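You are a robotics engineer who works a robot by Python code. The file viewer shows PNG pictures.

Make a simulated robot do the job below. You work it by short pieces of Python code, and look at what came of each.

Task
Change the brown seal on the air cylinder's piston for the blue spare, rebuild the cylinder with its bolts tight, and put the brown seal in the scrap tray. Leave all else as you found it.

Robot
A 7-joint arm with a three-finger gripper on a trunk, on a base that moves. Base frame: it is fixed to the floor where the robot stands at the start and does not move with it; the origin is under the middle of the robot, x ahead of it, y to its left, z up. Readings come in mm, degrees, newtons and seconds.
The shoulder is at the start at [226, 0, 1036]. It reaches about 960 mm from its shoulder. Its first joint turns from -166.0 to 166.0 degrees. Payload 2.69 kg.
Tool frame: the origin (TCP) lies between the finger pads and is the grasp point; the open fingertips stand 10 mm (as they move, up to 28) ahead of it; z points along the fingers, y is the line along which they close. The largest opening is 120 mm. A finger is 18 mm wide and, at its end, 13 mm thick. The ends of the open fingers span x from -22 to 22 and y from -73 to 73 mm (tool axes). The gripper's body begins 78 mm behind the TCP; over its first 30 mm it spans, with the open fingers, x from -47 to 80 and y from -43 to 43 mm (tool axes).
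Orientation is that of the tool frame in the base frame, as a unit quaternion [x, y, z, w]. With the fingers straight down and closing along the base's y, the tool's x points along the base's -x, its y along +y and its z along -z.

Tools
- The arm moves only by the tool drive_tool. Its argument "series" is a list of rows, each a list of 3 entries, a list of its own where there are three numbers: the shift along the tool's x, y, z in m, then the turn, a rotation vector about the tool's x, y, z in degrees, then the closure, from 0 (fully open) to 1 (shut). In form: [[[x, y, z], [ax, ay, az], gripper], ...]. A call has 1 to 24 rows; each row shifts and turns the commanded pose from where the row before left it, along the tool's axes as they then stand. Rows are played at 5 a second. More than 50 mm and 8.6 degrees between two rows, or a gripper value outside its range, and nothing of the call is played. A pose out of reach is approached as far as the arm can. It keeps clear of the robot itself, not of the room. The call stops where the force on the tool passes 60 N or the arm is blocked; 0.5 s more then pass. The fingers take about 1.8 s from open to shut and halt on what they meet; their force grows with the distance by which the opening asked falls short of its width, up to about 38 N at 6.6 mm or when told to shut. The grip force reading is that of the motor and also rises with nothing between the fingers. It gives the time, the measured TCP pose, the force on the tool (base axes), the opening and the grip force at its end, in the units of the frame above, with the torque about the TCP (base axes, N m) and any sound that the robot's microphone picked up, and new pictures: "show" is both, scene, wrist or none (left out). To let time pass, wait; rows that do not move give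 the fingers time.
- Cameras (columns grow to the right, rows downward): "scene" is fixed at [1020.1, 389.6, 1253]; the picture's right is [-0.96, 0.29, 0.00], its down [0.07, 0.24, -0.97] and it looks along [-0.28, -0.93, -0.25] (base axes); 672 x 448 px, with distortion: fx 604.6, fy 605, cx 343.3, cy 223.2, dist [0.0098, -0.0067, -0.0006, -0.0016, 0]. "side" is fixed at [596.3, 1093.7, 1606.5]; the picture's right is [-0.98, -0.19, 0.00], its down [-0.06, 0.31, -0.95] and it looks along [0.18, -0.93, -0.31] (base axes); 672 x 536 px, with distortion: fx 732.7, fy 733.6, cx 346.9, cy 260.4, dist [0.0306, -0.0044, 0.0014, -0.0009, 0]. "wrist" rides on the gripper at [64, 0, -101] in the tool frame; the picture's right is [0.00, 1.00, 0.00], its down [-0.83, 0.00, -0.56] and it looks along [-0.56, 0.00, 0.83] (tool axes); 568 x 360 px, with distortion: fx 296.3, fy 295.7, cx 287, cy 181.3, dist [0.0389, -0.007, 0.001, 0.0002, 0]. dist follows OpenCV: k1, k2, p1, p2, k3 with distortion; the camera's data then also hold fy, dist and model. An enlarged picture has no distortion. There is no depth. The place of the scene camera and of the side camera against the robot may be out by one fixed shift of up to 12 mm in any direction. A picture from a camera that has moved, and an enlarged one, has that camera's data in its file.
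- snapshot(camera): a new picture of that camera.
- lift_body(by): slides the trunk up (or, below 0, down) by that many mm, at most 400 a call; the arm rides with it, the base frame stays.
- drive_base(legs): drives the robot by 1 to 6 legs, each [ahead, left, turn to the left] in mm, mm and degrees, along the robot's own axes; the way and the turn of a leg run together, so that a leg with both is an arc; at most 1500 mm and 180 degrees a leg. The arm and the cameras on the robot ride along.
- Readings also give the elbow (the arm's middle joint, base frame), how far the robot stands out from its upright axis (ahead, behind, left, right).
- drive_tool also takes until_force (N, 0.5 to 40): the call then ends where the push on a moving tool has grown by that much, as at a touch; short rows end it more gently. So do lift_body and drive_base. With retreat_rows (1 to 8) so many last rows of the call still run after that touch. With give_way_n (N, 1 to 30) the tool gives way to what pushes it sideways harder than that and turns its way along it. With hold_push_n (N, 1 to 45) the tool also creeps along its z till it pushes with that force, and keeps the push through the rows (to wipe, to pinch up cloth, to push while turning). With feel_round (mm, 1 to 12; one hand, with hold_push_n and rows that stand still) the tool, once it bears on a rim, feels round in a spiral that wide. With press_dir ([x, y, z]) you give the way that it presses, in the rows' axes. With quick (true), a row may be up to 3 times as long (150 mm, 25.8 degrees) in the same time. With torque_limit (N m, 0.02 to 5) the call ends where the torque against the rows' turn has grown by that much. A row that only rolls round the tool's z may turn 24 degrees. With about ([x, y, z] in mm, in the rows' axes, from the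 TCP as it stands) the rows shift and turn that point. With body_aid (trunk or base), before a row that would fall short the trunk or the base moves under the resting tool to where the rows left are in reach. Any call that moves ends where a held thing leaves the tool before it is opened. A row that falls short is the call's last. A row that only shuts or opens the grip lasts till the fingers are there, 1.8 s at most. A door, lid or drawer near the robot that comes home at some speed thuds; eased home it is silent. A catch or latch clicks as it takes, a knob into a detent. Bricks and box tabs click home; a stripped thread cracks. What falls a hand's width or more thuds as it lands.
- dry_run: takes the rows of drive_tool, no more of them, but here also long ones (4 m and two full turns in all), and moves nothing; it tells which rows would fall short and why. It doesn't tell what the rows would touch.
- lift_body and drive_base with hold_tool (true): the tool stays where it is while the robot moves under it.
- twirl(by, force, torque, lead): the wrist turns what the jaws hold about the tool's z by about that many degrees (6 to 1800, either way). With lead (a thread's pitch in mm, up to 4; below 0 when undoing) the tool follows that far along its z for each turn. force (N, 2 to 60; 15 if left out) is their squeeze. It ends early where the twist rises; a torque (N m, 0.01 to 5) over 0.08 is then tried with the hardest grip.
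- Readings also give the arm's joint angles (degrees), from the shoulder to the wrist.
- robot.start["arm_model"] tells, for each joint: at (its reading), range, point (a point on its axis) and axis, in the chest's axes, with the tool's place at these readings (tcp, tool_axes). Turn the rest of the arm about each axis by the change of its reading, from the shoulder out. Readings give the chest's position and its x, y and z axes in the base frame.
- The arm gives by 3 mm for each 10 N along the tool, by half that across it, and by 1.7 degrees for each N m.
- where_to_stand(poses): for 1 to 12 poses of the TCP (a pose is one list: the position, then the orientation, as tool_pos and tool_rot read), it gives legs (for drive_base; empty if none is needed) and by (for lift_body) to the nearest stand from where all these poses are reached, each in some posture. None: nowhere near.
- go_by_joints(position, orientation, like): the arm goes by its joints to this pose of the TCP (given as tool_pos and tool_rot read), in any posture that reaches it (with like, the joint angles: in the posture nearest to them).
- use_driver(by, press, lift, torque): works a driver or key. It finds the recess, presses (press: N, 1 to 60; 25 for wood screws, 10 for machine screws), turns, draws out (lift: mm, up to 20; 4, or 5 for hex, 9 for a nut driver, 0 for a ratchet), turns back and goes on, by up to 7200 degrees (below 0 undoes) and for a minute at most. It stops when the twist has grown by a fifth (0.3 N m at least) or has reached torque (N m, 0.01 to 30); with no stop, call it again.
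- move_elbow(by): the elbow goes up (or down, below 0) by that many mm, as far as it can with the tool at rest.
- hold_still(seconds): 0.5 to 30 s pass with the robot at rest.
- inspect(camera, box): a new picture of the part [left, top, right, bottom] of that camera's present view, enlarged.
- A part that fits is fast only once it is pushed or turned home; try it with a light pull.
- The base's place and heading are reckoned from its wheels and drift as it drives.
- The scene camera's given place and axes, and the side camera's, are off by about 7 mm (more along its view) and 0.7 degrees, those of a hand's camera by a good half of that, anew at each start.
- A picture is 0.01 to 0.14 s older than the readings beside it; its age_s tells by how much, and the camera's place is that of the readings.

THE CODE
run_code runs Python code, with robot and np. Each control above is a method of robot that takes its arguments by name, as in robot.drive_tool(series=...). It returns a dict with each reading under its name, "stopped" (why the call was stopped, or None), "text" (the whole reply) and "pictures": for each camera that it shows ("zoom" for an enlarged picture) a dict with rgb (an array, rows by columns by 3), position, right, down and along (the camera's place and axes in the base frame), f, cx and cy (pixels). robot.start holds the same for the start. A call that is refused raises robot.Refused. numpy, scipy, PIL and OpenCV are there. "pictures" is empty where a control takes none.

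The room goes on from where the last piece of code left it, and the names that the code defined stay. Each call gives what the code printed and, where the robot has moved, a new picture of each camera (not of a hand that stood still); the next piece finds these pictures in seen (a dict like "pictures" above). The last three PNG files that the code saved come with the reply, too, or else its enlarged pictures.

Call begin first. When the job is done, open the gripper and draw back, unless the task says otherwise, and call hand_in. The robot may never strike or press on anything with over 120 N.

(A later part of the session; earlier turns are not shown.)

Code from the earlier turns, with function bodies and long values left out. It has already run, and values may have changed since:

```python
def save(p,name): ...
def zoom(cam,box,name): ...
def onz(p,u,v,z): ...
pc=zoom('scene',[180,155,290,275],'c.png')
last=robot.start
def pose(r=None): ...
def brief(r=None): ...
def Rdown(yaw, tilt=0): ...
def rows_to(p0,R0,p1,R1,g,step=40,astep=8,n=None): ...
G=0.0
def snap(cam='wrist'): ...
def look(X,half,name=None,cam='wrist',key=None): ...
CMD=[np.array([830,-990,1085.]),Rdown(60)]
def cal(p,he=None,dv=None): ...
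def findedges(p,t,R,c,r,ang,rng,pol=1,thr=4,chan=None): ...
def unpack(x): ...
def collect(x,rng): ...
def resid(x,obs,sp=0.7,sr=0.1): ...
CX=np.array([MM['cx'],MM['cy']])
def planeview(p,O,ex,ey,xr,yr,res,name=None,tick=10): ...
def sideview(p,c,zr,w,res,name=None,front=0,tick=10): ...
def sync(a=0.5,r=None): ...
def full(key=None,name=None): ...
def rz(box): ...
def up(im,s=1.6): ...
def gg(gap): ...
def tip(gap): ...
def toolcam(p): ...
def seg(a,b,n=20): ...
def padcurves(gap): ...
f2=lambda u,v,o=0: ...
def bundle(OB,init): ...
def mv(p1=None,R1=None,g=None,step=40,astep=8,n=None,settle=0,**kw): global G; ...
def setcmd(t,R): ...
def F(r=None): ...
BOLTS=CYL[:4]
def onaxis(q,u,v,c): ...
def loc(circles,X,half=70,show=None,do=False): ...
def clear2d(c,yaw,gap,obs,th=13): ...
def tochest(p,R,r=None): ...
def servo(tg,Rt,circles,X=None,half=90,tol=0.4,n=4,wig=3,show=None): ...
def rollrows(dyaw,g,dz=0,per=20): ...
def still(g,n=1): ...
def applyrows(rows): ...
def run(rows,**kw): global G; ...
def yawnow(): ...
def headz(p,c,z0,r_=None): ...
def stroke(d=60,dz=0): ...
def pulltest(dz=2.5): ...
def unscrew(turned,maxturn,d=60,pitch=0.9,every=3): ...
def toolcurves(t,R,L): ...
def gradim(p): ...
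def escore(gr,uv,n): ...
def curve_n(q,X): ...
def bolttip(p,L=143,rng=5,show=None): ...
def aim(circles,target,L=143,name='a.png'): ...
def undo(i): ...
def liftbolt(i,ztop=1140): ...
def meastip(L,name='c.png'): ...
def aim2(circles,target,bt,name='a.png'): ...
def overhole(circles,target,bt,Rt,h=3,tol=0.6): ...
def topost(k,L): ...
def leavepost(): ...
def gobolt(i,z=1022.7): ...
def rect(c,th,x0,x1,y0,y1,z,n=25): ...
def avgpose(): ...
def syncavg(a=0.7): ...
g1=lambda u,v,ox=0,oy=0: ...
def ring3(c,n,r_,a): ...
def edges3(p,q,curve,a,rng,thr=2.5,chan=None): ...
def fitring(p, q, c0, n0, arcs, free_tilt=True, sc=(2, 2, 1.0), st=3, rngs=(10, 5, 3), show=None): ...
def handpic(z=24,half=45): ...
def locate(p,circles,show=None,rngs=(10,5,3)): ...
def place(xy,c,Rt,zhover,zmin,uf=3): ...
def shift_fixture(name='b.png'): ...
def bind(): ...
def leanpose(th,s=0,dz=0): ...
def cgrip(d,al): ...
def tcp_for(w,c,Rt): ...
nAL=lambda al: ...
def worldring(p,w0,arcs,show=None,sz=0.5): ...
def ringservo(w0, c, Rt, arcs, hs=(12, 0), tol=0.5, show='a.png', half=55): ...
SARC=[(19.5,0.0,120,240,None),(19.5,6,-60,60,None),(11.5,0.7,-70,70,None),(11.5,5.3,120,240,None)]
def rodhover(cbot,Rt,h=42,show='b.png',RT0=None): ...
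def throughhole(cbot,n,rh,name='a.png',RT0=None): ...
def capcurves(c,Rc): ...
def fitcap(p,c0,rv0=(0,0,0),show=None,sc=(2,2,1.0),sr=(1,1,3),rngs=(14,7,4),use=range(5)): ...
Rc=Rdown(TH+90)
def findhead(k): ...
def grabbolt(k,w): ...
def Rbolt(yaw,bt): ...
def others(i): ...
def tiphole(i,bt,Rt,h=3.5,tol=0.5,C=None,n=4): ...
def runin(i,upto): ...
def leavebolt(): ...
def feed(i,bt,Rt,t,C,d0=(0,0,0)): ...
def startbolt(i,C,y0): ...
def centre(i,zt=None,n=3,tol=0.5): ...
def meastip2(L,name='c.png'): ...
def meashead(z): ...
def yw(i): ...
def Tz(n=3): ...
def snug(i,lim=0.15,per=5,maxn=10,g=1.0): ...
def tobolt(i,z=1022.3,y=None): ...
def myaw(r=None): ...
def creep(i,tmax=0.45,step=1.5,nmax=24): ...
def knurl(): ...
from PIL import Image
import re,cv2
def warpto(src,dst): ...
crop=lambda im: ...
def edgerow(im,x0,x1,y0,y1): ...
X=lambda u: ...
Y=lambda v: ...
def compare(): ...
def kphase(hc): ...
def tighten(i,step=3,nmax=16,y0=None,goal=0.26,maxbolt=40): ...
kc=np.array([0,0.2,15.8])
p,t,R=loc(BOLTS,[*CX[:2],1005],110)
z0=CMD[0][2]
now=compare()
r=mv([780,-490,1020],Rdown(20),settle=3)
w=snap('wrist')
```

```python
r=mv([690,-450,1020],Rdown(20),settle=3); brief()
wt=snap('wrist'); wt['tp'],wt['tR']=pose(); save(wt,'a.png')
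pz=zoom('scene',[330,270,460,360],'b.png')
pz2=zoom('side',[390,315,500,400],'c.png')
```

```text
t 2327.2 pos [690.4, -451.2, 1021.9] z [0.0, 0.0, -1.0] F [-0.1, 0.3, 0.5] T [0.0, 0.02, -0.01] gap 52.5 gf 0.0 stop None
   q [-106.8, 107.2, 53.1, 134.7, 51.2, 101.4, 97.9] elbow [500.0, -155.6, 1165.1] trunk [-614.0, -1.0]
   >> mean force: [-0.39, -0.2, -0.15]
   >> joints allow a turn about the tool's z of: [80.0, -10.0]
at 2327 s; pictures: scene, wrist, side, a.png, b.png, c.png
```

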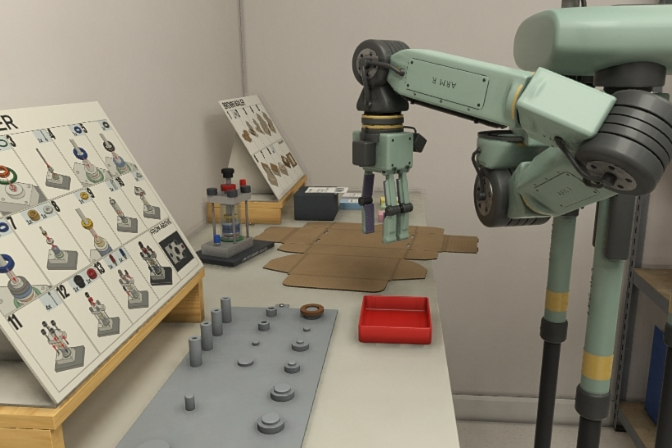

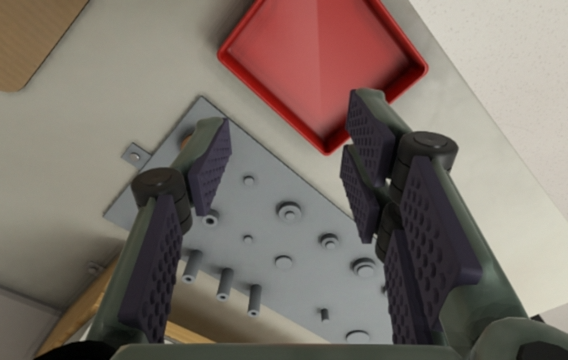

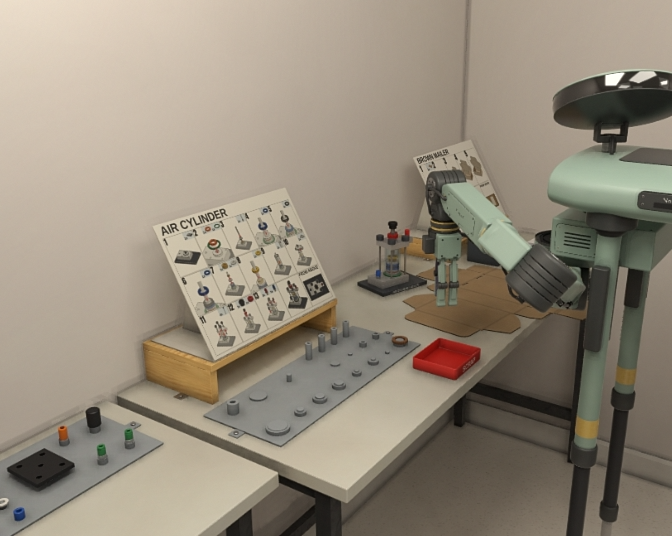

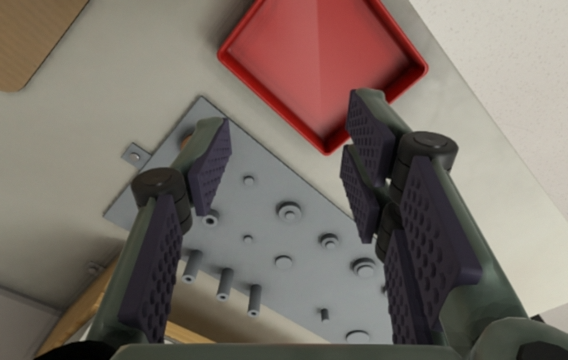

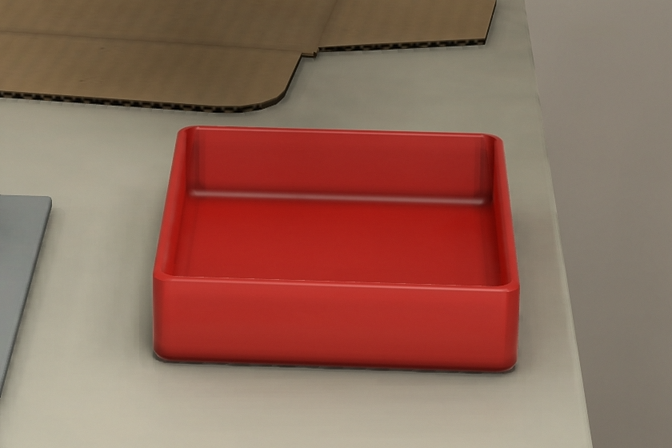

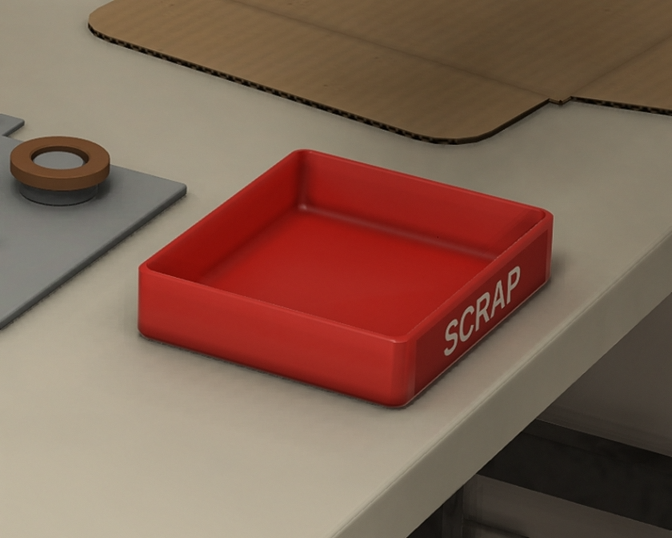

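```python
q=cal(wt)
for z in (878,882,886):
    P=np.array([onz(q,u,v,z) for u,v in [(217,55),(328,156),(430,67)]])
    print(z,P.round(1).tolist(),'centre',((P[0]+P[2])/2).round(1),'sides',np.linalg.norm(P[0]-P[1]).round(1),np.linalg.norm(P[2]-P[1]).round(1))
Rb=Rdown(20)
w0=np.array([792.9,-502.15,870.])
r=mv([785,-497,1000],Rb,settle=1)
r=mv(tcp_for(w0+[0,0,40],[0,0,22.5],Rb),Rb,step=20,settle=3); brief()
p=look(w0,55)
w1=worldring(p,w0,SARC,show='a.png'); print(w1)
```

```text
878 [[698.2, -505.9, 878.0], [748.4, -388.7, 878.0], [648.7, -348.3, 878.0]] centre [ 673.4 -427.1  878. ] sides 127.5 107.5
882 [[697.1, -505.4, 882.0], [746.5, -390.0, 882.0], [648.4, -350.3, 882.0]] centre [ 672.8 -427.8  882. ] sides 125.5 105.8
886 [[696.1, -504.8, 886.0], [744.6, -391.4, 886.0], [648.2, -352.3, 886.0]] centre [ 672.1 -428.6  886. ] sides 123.4 104.0
t 2329.8 pos [793.4, -502.3, 934.3] z [-0.002, -0.002, -1.0] F [-0.8, -0.2, -0.7] T [0.0, -0.01, -0.02] gap 52.5 gf 0.1 stop None
   q [-89.0, 107.2, 76.0, 126.7, 67.9, 90.4, 95.7] elbow [606.3, -190.8, 1152.1] trunk [-614.0, -1.0]
   >> mean force: [0.29, -0.27, -0.43]
   >> joints allow a turn about the tool's z of: [80.0, -30.0]
  ring c [ 0.69  1.36 64.5 ] tilt [0. 0.] rms 0.37
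[ 793.47 -501.76  869.68]
at 2330 s; pictures: scene, wrist, side, a.png
```

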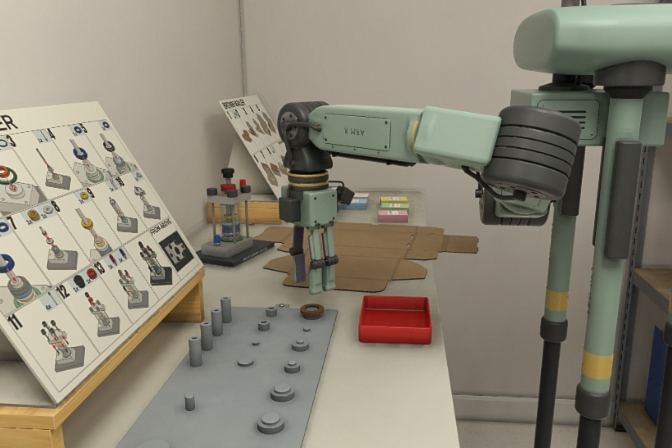

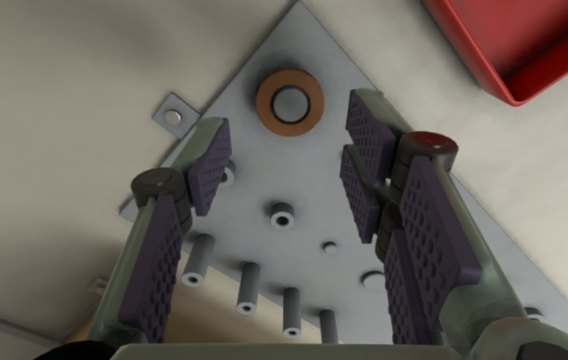

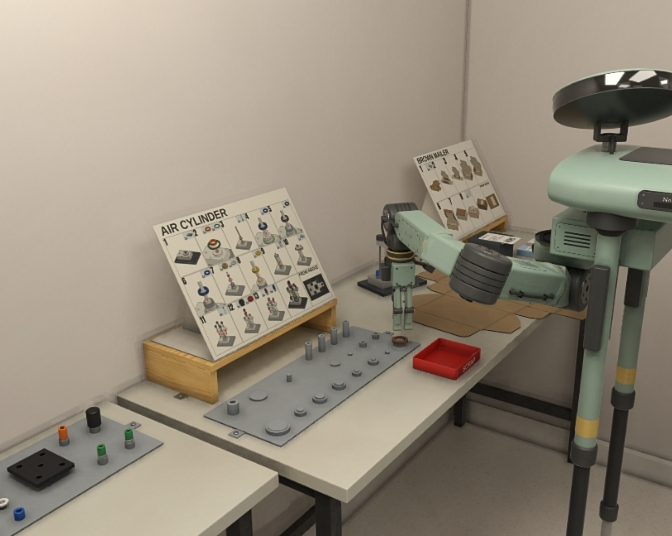

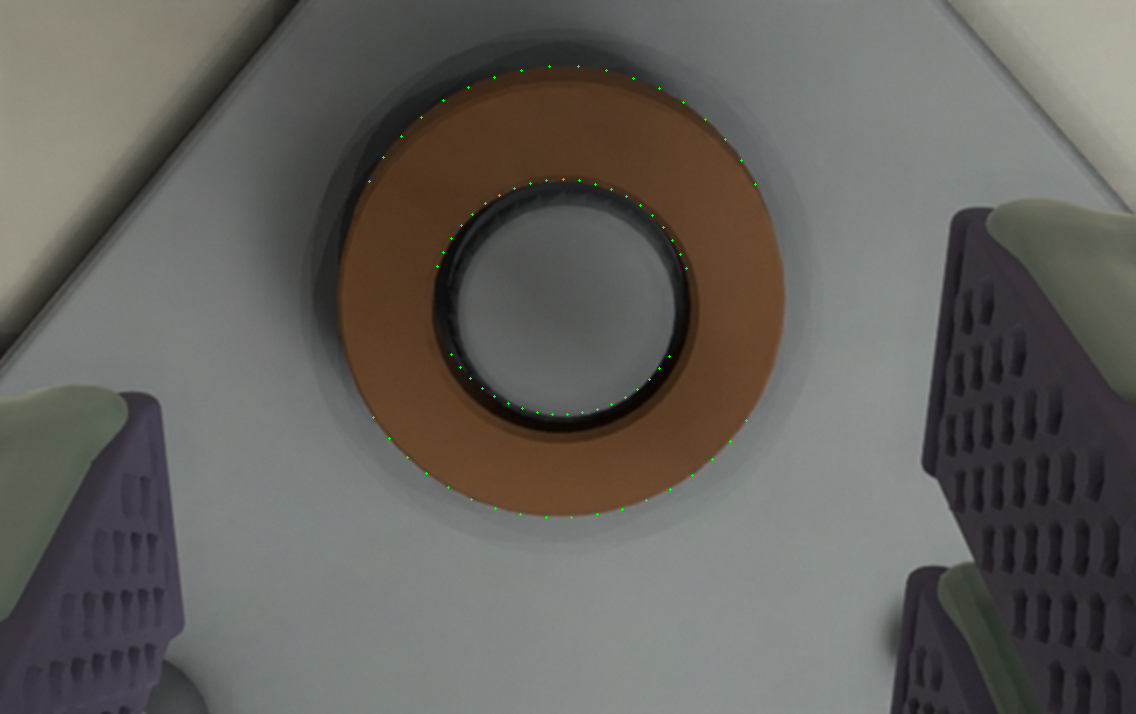

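```python
cc=ringservo([793.3,-501.9,869.8],[0,0,22.5],Rb,SARC); print(cc); brief()
```

```text
ring c [ 1.02  1.1  35.78] tilt [0. 0.] rms 0.51
   h 12 ring minus wanted [-1.36  0.65 -1.28]
  ring c [-0.89 -0.41 22.79] tilt [0. 0.] rms 0.41
   h 0 ring minus wanted [ 0.98 -0.08 -0.29]
  ring c [ 0.34  0.23 22.6 ] tilt [0. 0.] rms 0.51
   h 0 ring minus wanted [-0.39  0.1  -0.1 ]
[ 0.34  0.23 22.6 ]
t 2334.8 pos [793.4, -502.7, 892.6] z [0.0, -0.002, -1.0] F [0.1, -0.4, 0.5] T [-0.02, 0.0, 0.01] gap 52.5 gf 0.1 stop None
   q [-88.7, 104.6, 81.4, 129.1, 73.3, 87.3, 95.0] elbow [614.5, -189.6, 1132.6] trunk [-614.0, -1.0]
   >> mean force: [0.25, -0.21, -0.29]
   >> joints allow a turn about the tool's z of: [80.0, -60.0]
at 2335 s; pictures: scene, wrist, side, a.png
```

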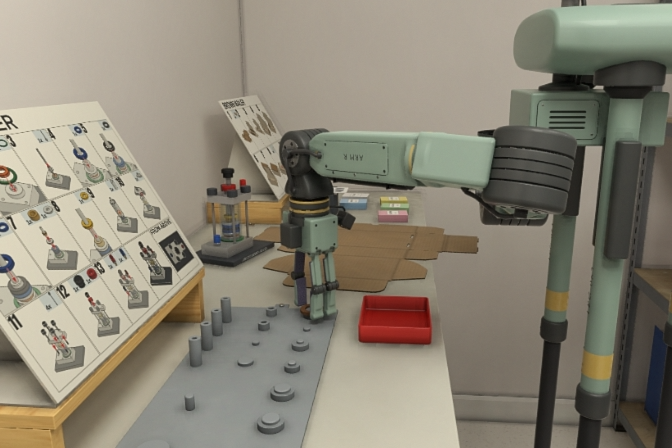

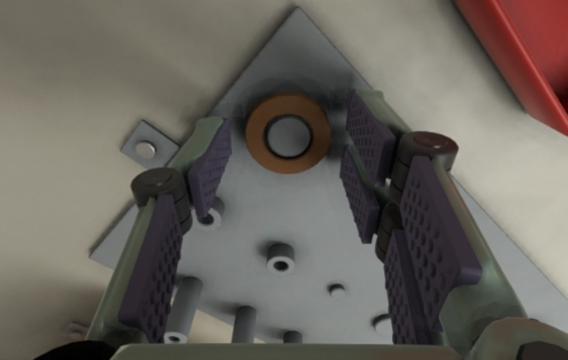

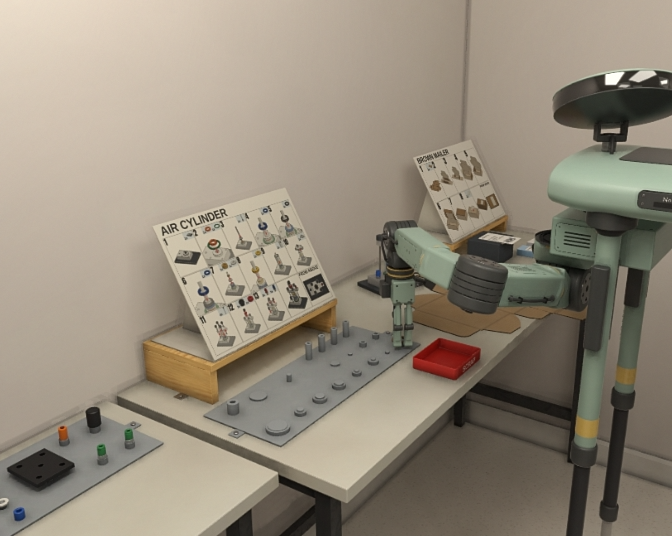

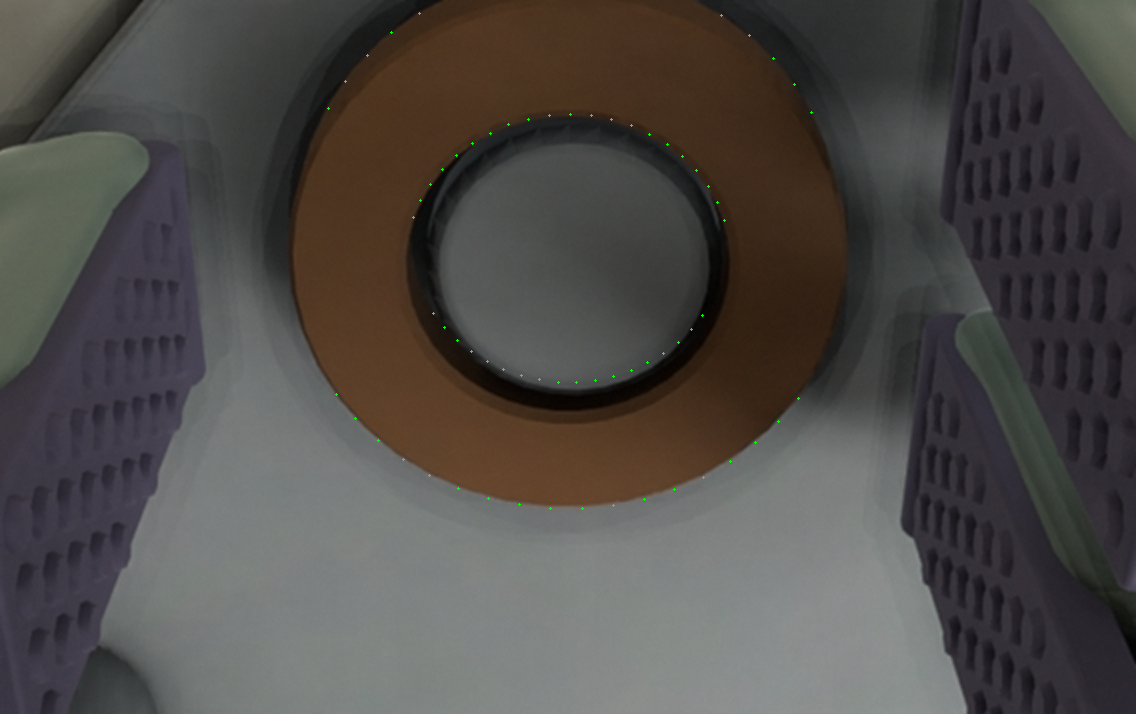

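```python
r=mv(g=gg(44),settle=1); r=mv(g=gg(32.5),settle=3); brief()
r=mv(CMD[0]+[0,0,12],step=3,settle=2,until_force=8); brief()
if not r['stopped']:
    r=mv(CMD[0]+[0,0,30],step=10,settle=2); brief()
p=handpic(24,55)
cc,n=fitring(p,toolcam(p),np.array([0,0,22.5]),np.array([0,0,1.]),SARC,free_tilt=True,sc=(2,2,1),show='a.png'); print(cc,n)
```

```text
t 2337.0 pos [793.4, -502.7, 892.5] z [0.0, -0.002, -1.0] F [0.5, 0.2, 0.3] T [-0.02, 0.01, -0.01] gap 37.9 gf 25.0 stop None
   q [-88.7, 104.6, 81.4, 129.1, 73.3, 87.2, 94.6] elbow [611.2, -186.9, 1134.1] trunk [-614.0, -1.0]
   >> mean force: [-0.03, -0.02, 0.01]
   >> joints allow a turn about the tool's z of: [80.0, -60.0]
t 2338.4 pos [792.7, -503.0, 903.5] z [0.0, -0.002, -1.0] F [-0.1, 0.3, -0.9] T [-0.02, 0.03, 0.0] gap 37.9 gf 24.7 stop None
   q [-88.8, 105.2, 79.9, 128.6, 71.8, 88.1, 94.8] elbow [609.8, -190.6, 1136.9] trunk [-614.0, -1.0]
   >> mean force: [0.15, -0.2, 0.07]
   >> joints allow a turn about the tool's z of: [80.0, -50.0]
t 2339.5 pos [791.3, -502.9, 933.5] z [0.0, -0.002, -1.0] F [-0.4, -0.1, -0.1] T [0.04, 0.02, -0.01] gap 37.9 gf 24.7 stop None
   q [-89.1, 107.0, 75.8, 126.9, 68.0, 90.7, 95.6] elbow [607.1, -192.1, 1152.9] trunk [-614.0, -1.0]
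   >> mean force: [0.39, 0.02, 0.31]
   >> joints allow a turn about the tool's z of: [80.0, -30.0]
  ring c [ 0.24  0.24 22.55] tilt [-1.25  0.55] rms 0.18
[ 0.24  0.24 22.55] [0.01 0.02 1.  ]
at 2340 s; pictures: scene, wrist, side, a.png
```

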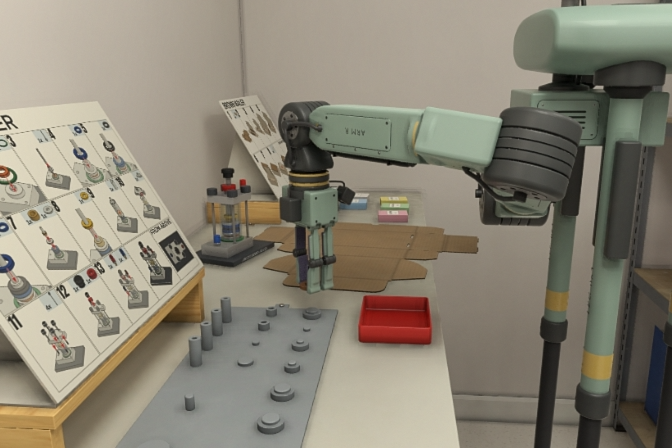

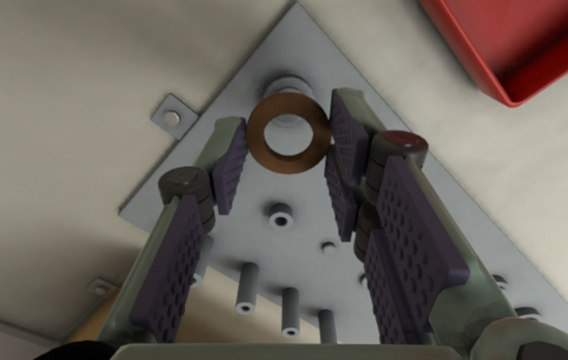

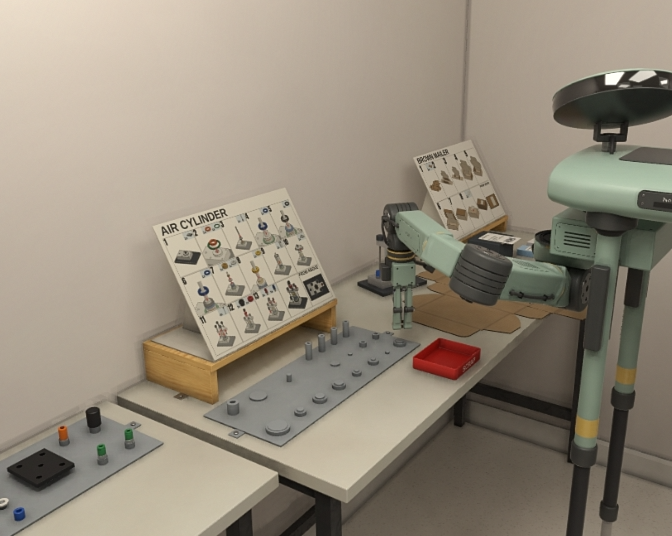

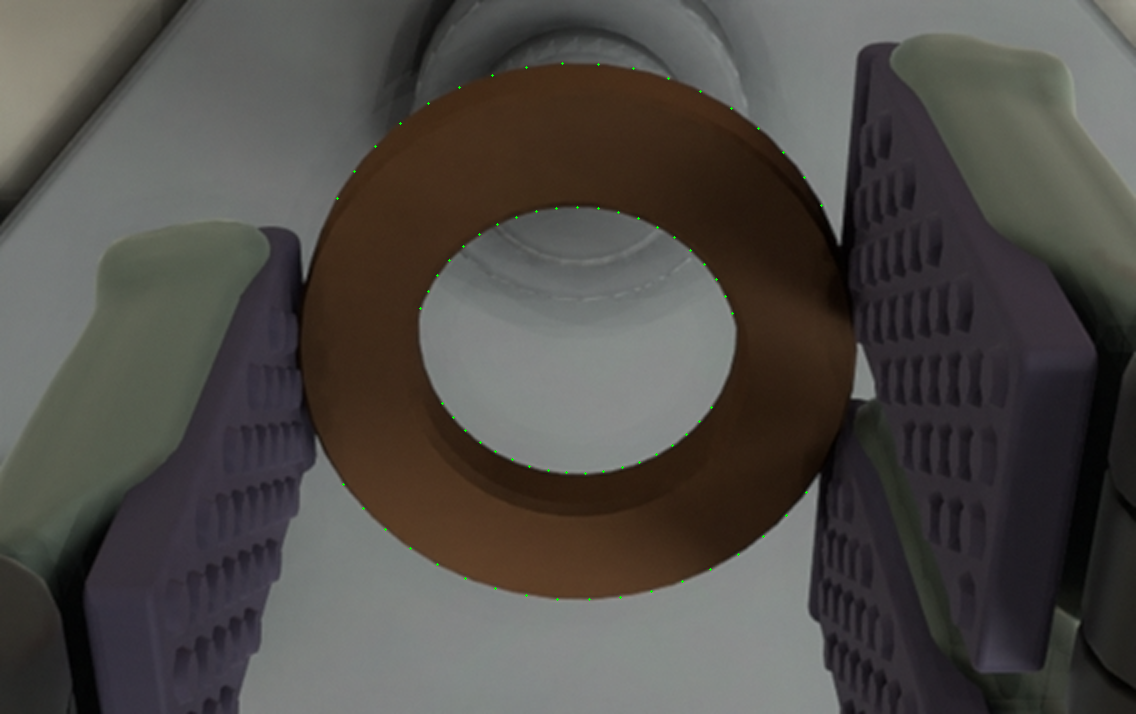

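```python
r=mv(CMD[0]+[0,0,35],step=20,settle=1)
r=mv([680,-432,968],Rb,step=25,settle=2); brief()
for yaw in (20,0,-10,-23):
    p,R=CMD; Rt=Rdown(yaw)
    rows=rows_to(p,R,np.array([672.8,-427.8,960]),Rt,G,40,8,None)+rows_to(np.array([672.8,-427.8,960]),Rt,np.array([672.8,-427.8,880]),Rt,G,40,8,None)
    print(yaw,robot.dry_run(series=rows)['text'][:300])
```

```text
t 2342.1 pos [678.6, -434.0, 967.7] z [-0.002, -0.0, -1.0] F [0.8, -1.3, 0.0] T [0.01, 0.01, 0.0] gap 37.9 gf 24.4 stop None
   q [-111.8, 102.8, 59.4, 141.7, 57.8, 97.7, 100.0] elbow [476.2, -143.3, 1134.2] trunk [-614.0, -1.0]
   >> mean force: [-0.46, 0.26, 0.43]
   >> joints allow a turn about the tool's z of: [80.0, -30.0]
20 would fall short: row 3 (row 3: joint 4 at its end (1 is at the shoulder); short by 31.0 mm and 0.0 degrees; the last pose is in reach with the trunk moved by -50.0 mm; with body_aid the robot looks for a place from which the rows are in reach)
0 would fall short: row 5 (row 5: joint 4 at its end (1 is at the shoulder); short by 31.0 mm and 0.0 degrees; the last pose is in reach with the trunk moved by -50.0 mm; with body_aid the robot looks for a place from which the rows are in reach)
-10 would fall short: row 6 (row 6: joint 4 at its end (1 is at the shoulder); short by 31.0 mm and 0.0 degrees; the last pose is in reach with the trunk moved by -50.0 mm; with body_aid the robot looks for a place from which the rows are in reach)
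-23 would fall short: row 8 (row 8: joint 4 at its end (1 is at the shoulder); short by 31.0 mm and 0.0 degrees; the last pose is in reach with the trunk moved by -50.0 mm; with body_aid the robot looks for a place from which the rows are in reach)
at 2342 s; pictures: scene, wrist, side
```

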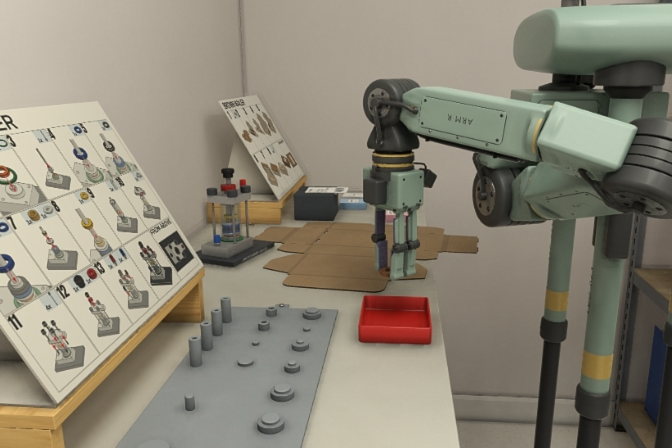

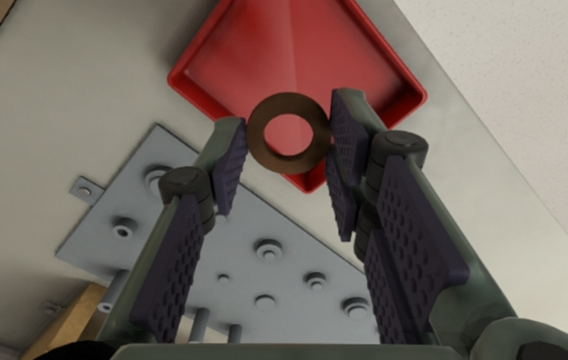

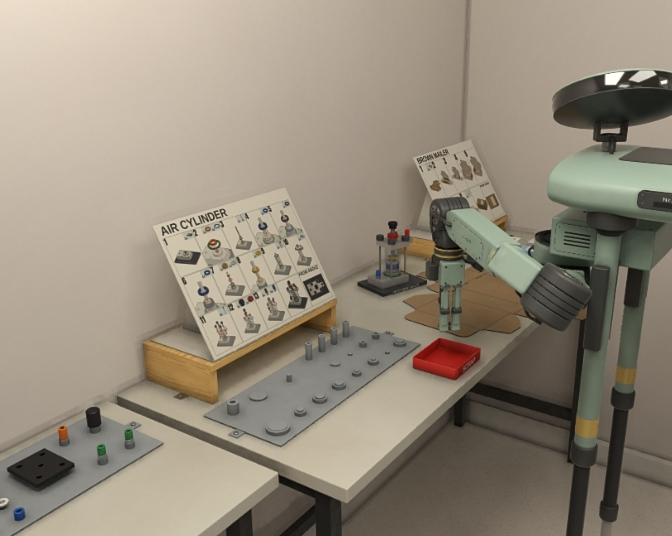

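```python
r=robot.lift_body(by=-70,hold_tool=True); last=r; brief(r)
pm,Rm=pose(r); CMD[:]=[pm,Rm]
for yaw in (20,0,-10,-23):
    p,R=CMD; Rt=Rdown(yaw)
    rows=rows_to(p,R,np.array([672.8,-427.8,960]),Rt,G,40,8,None)+rows_to(np.array([672.8,-427.8,960]),Rt,np.array([672.8,-427.8,878]),Rt,G,40,8,None)
    print(yaw,robot.dry_run(series=rows)['text'][:300])
```

```text
t 2343.6 pos [680.2, -433.8, 965.8] z [0.0, 0.0, -1.0] F [0.5, 0.1, 0.0] T [-0.01, 0.0, 0.02] gap 37.9 gf 24.4 stop None
   q [-111.0, 107.4, 50.6, 134.2, 49.2, 103.1, 101.3] elbow [475.1, -151.1, 1095.6] trunk [-544.0, 69.0]
20 every row is in reach
0 every row is in reach
-10 every row is in reach
-23 every row is in reach
at 2344 s; pictures: scene, wrist, side
```

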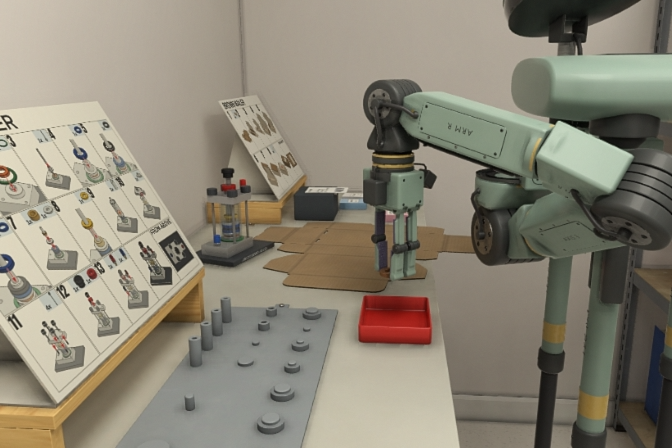

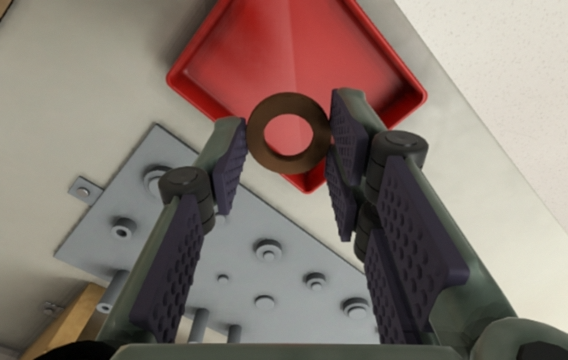

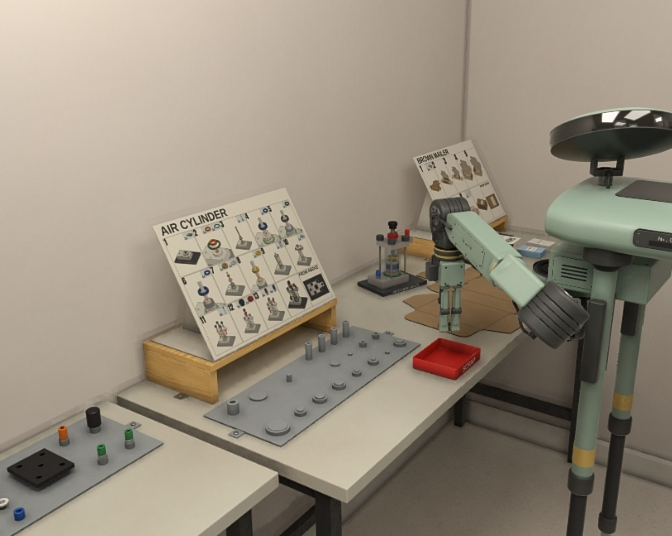

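```python
Rt=Rdown(-15)
r=mv([674,-428,955],Rt,settle=2); brief()
r=mv([674,-428,920],Rt,step=8,settle=2,until_force=5); brief()
```

```text
t 2345.7 pos [674.5, -426.9, 955.9] z [0.0, 0.002, -1.0] F [0.0, -1.4, -0.4] T [-0.01, -0.01, -0.01] gap 37.9 gf 24.7 stop None
   q [-112.9, 106.4, 50.8, 136.0, 49.8, 102.6, 137.3] elbow [467.4, -149.5, 1091.6] trunk [-544.0, 69.0]
   >> mean force: [-0.02, 0.03, -0.42]
   >> joints allow a turn about the tool's z of: [40.0, -10.0]
t 2347.7 pos [673.9, -427.2, 921.0] z [0.0, 0.002, -1.0] F [-0.6, 0.0, -0.5] T [0.04, 0.01, 0.01] gap 37.9 gf 25.0 stop None
   q [-113.3, 103.8, 55.5, 140.1, 54.4, 99.8, 136.5] elbow [464.5, -144.3, 1074.5] trunk [-544.0, 69.0]
   >> mean force: [0.15, -0.26, -0.18]
   >> joints allow a turn about the tool's z of: [40.0, -20.0]
at 2348 s; pictures: scene, wrist, side
```

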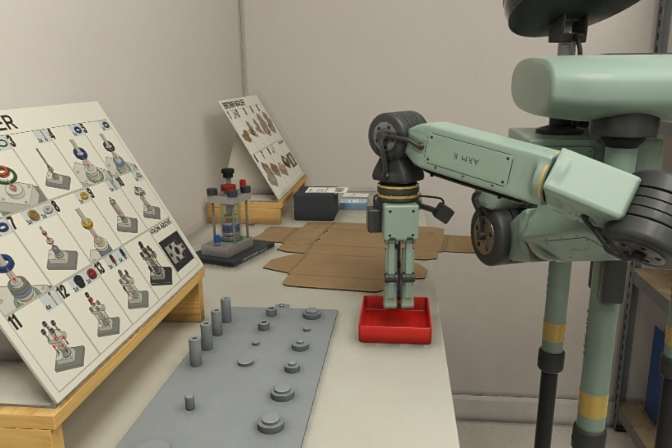

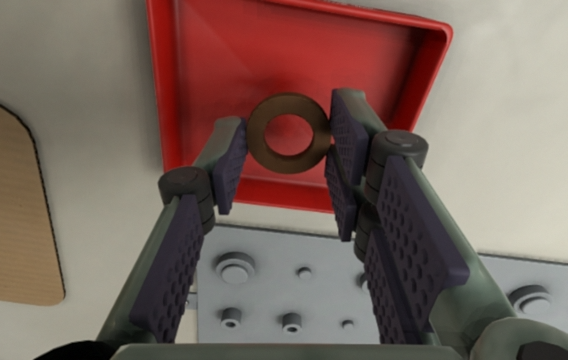

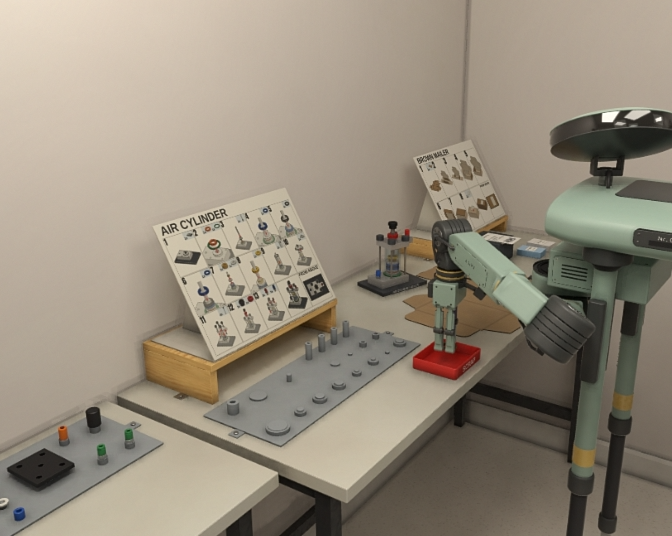

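```python
r=mv([674,-428,892],Rt,step=5,settle=1,until_force=3); brief()
if not r['stopped']:
    r=mv([674,-428,878],Rt,step=0.8,settle=1,until_force=2.5); brief()
r=robot.hold_still(seconds=0.6); last=r; brief(r)
```

```text
t 2349.3 pos [674.0, -427.9, 893.1] z [0.0, 0.002, -1.0] F [0.5, -0.1, -0.2] T [-0.02, 0.01, 0.0] gap 37.9 gf 24.8 stop None
   q [-113.7, 102.5, 59.3, 142.6, 58.0, 97.6, 136.2] elbow [465.0, -140.1, 1065.4] trunk [-544.0, 69.0]
   >> joints allow a turn about the tool's z of: [40.0, -30.0]
  STOP: stopped in row 13: the force on the tool changed by as much as was asked; the commanded pose now lies on the row's line, as far along as the tool got
t 2352.5 pos [674.2, -426.7, 883.3] z [0.0, 0.002, -1.0] F [-0.1, 0.4, 0.8] T [-0.01, 0.01, 0.02] gap 37.9 gf 25.3 stop stopped in row 13: the force on the tool changed by as much as was asked; the commanded pose now lies on the row's line, as far along as the tool got
   q [-113.7, 101.8, 60.7, 143.5, 59.4, 97.0, 136.0] elbow [464.8, -140.7, 1057.7] trunk [-544.0, 69.0]
   >> joints allow a turn about the tool's z of: [40.0, -30.0]
   >> stopped in row 13: the force on the tool changed by as much as was asked; the commanded pose now lies on the row's line, as far along as the tool got
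t 2353.1 pos [674.2, -426.7, 883.3] z [0.0, 0.002, -1.0] F [-0.6, -0.5, 0.4] T [0.04, 0.0, 0.03] gap 37.9 gf 25.0 stop None
   q [-113.7, 101.8, 60.7, 143.5, 59.4, 97.0, 136.0] elbow [464.8, -140.7, 1057.7] trunk [-544.0, 69.0]
   >> mean force: [-0.13, 0.03, 0.14]
at 2353 s; pictures: scene, wrist, side
```

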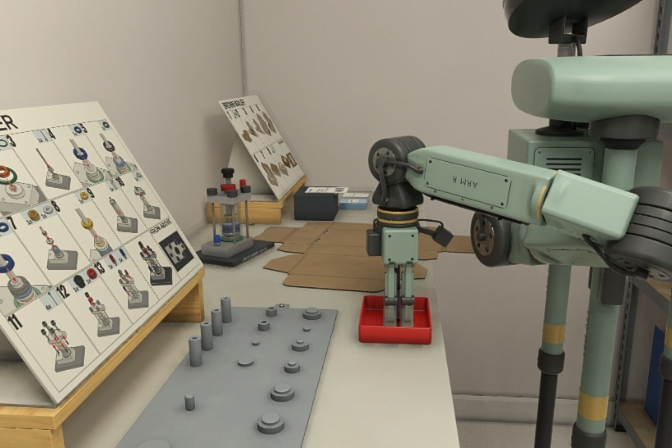

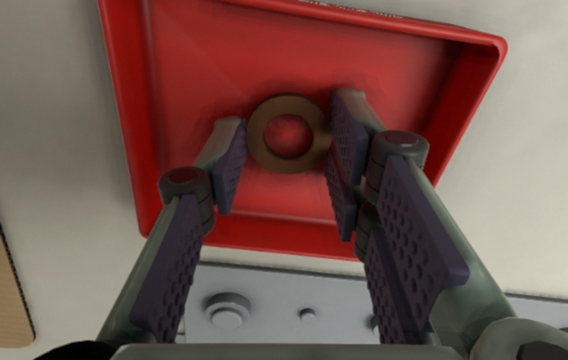

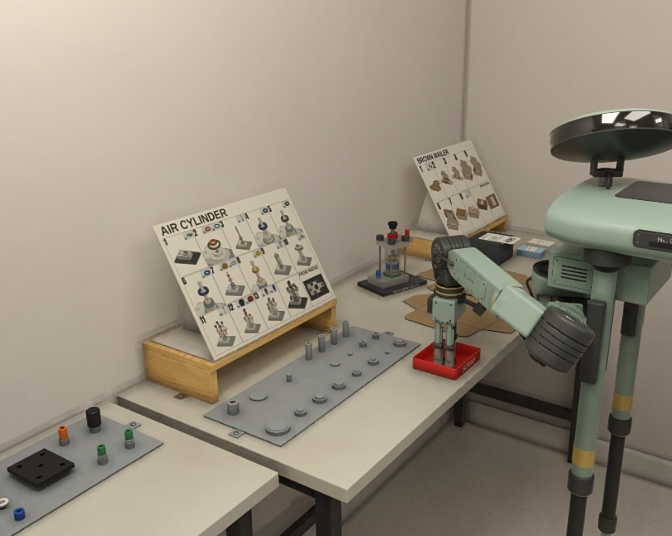

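```python
r=mv(g=gg(48),settle=3); brief()
r=mv(CMD[0]+[0,0,40],step=5,settle=1,until_force=5); brief()
r=mv([690,-440,985],Rt,step=20,settle=2); brief()
p=look([674,-427,860],90,'a.png')
```

```text
t 2354.3 pos [674.4, -426.2, 883.3] z [0.0, 0.002, -1.0] F [0.0, 0.0, 0.2] T [0.01, -0.01, -0.03] gap 47.9 gf 0.0 stop None
   q [-113.7, 101.7, 60.7, 143.5, 59.5, 97.1, 136.0] elbow [466.2, -136.5, 1058.7] trunk [-544.0, 69.0]
   >> mean force: [-0.06, -0.07, -0.08]
   >> joints allow a turn about the tool's z of: [40.0, -30.0]
t 2356.5 pos [673.4, -427.3, 923.5] z [0.0, 0.002, -1.0] F [-0.1, -0.1, -0.2] T [0.01, 0.02, 0.0] gap 47.9 gf 0.1 stop None
   q [-113.0, 103.8, 54.6, 139.6, 53.8, 100.5, 136.3] elbow [467.6, -144.9, 1070.9] trunk [-544.0, 69.0]
   >> joints allow a turn about the tool's z of: [40.0, -20.0]
t 2357.9 pos [688.9, -439.0, 984.9] z [0.0, 0.002, -1.0] F [-0.8, 1.0, 1.0] T [0.02, -0.01, 0.02] gap 47.9 gf 0.0 stop None
   q [-109.1, 109.7, 49.8, 130.8, 47.9, 103.9, 136.5] elbow [486.6, -159.2, 1108.4] trunk [-544.0, 69.0]
   >> mean force: [-0.14, -0.16, 0.44]
   >> joints allow a turn about the tool's z of: [40.0, 0.0]
at 2358 s; pictures: scene, wrist, side, a.png
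```

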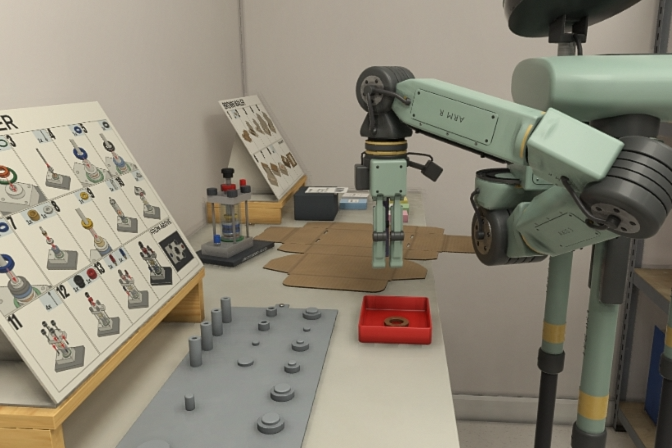

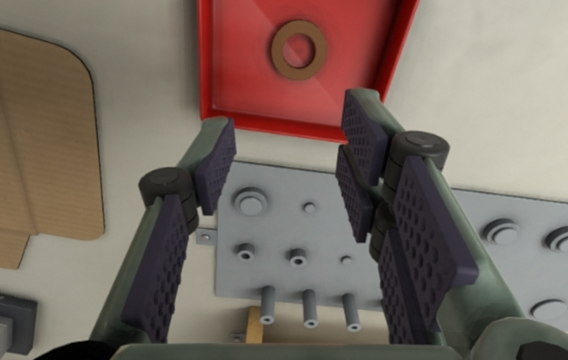

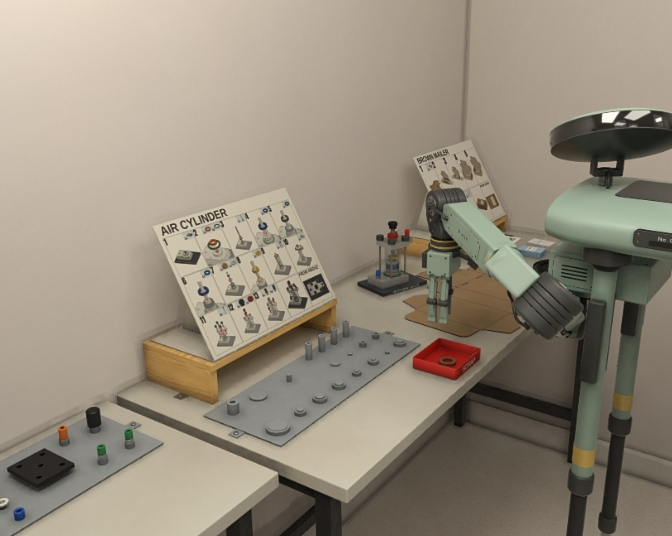

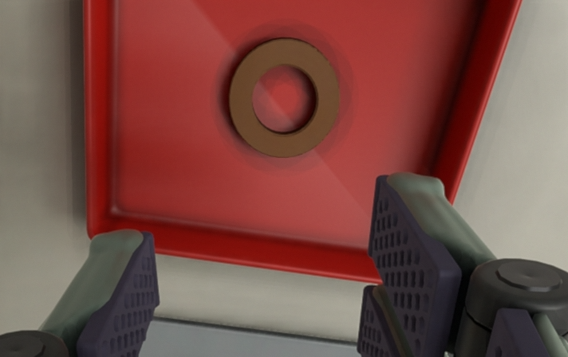

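```python
r=robot.lift_body(by=70); last=r; pm,Rm=pose(r); CMD[:]=[pm,Rm]; brief(r)
r=mv([700,-470,1110],Rdown(0),g=0.0,settle=6); brief()
compare()
```

```text
t 2359.3 pos [688.7, -438.8, 1053.8] z [0.0, 0.002, -1.0] F [-0.1, -0.2, 0.3] T [-0.01, -0.02, -0.01] gap 47.9 gf 0.1 stop None
   q [-109.4, 110.0, 49.9, 130.8, 47.8, 103.6, 136.8] elbow [486.4, -159.2, 1182.7] trunk [-613.0, 0.0]
t 2361.5 pos [700.9, -470.6, 1111.5] z [-0.002, 0.004, -1.0] F [-0.6, -0.4, 0.2] T [0.03, 0.02, 0.01] gap 119.7 gf 0.0 stop None
   q [-97.8, 111.7, 45.0, 121.8, 44.7, 111.5, 113.8] elbow [547.4, -184.4, 1195.2] trunk [-613.0, 0.0]
   >> mean force: [0.15, -0.22, 0.19]
   >> joints allow a turn about the tool's z of: [60.0, 0.0]
b0 top lower than at first by 0.129 mm
b0 bot lower than at first by 0.064 mm
b1 bot lower than at first by 0.337 mm
b2 top lower than at first by 0.172 mm
b2 bot lower than at first by 0.056 mm
b3 top lower than at first by 0.19 mm
shelf lower than at first by 0.001 mm
at 2362 s; pictures: scene, wrist, side, 2659_zoom.png
```

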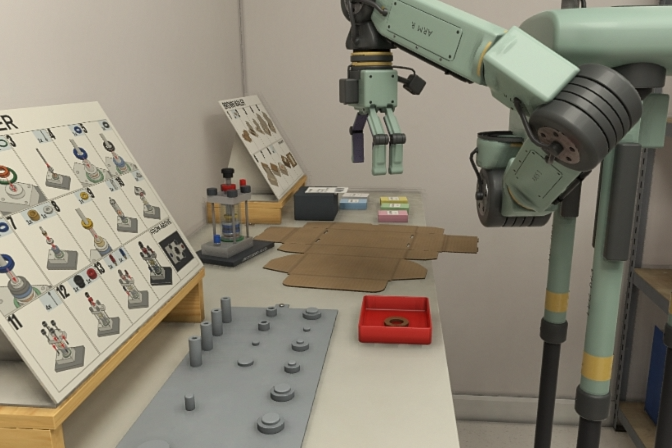

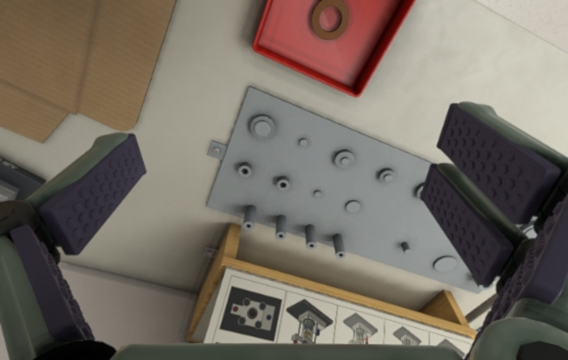

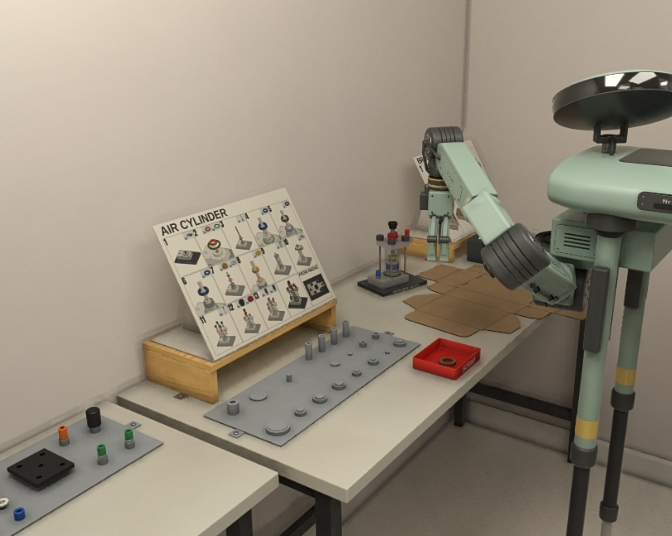

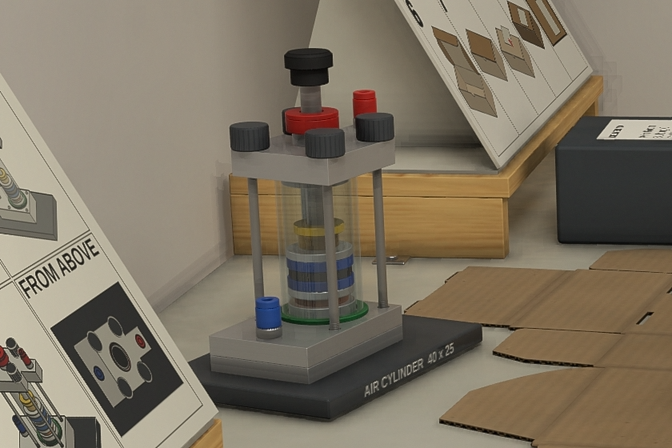

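```python
from PIL import Image
for cam,nm in (('scene','a.png'),('side','b.png')):
    a=robot.start['pictures'][cam]['rgb']; b=robot.snapshot(camera=cam)['pictures'][cam]['rgb']
    Image.fromarray(np.hstack([a,b]).astype('uint8')).save(nm)
now=robot.inspect(camera='scene',box=[180,155,290,275])['pictures']['zoom']
Image.fromarray(np.hstack([pc['rgb'],now['rgb']]).astype('uint8')).save('c.png')
```

```text
at 2362 s; pictures: a.png, b.png, c.png
```

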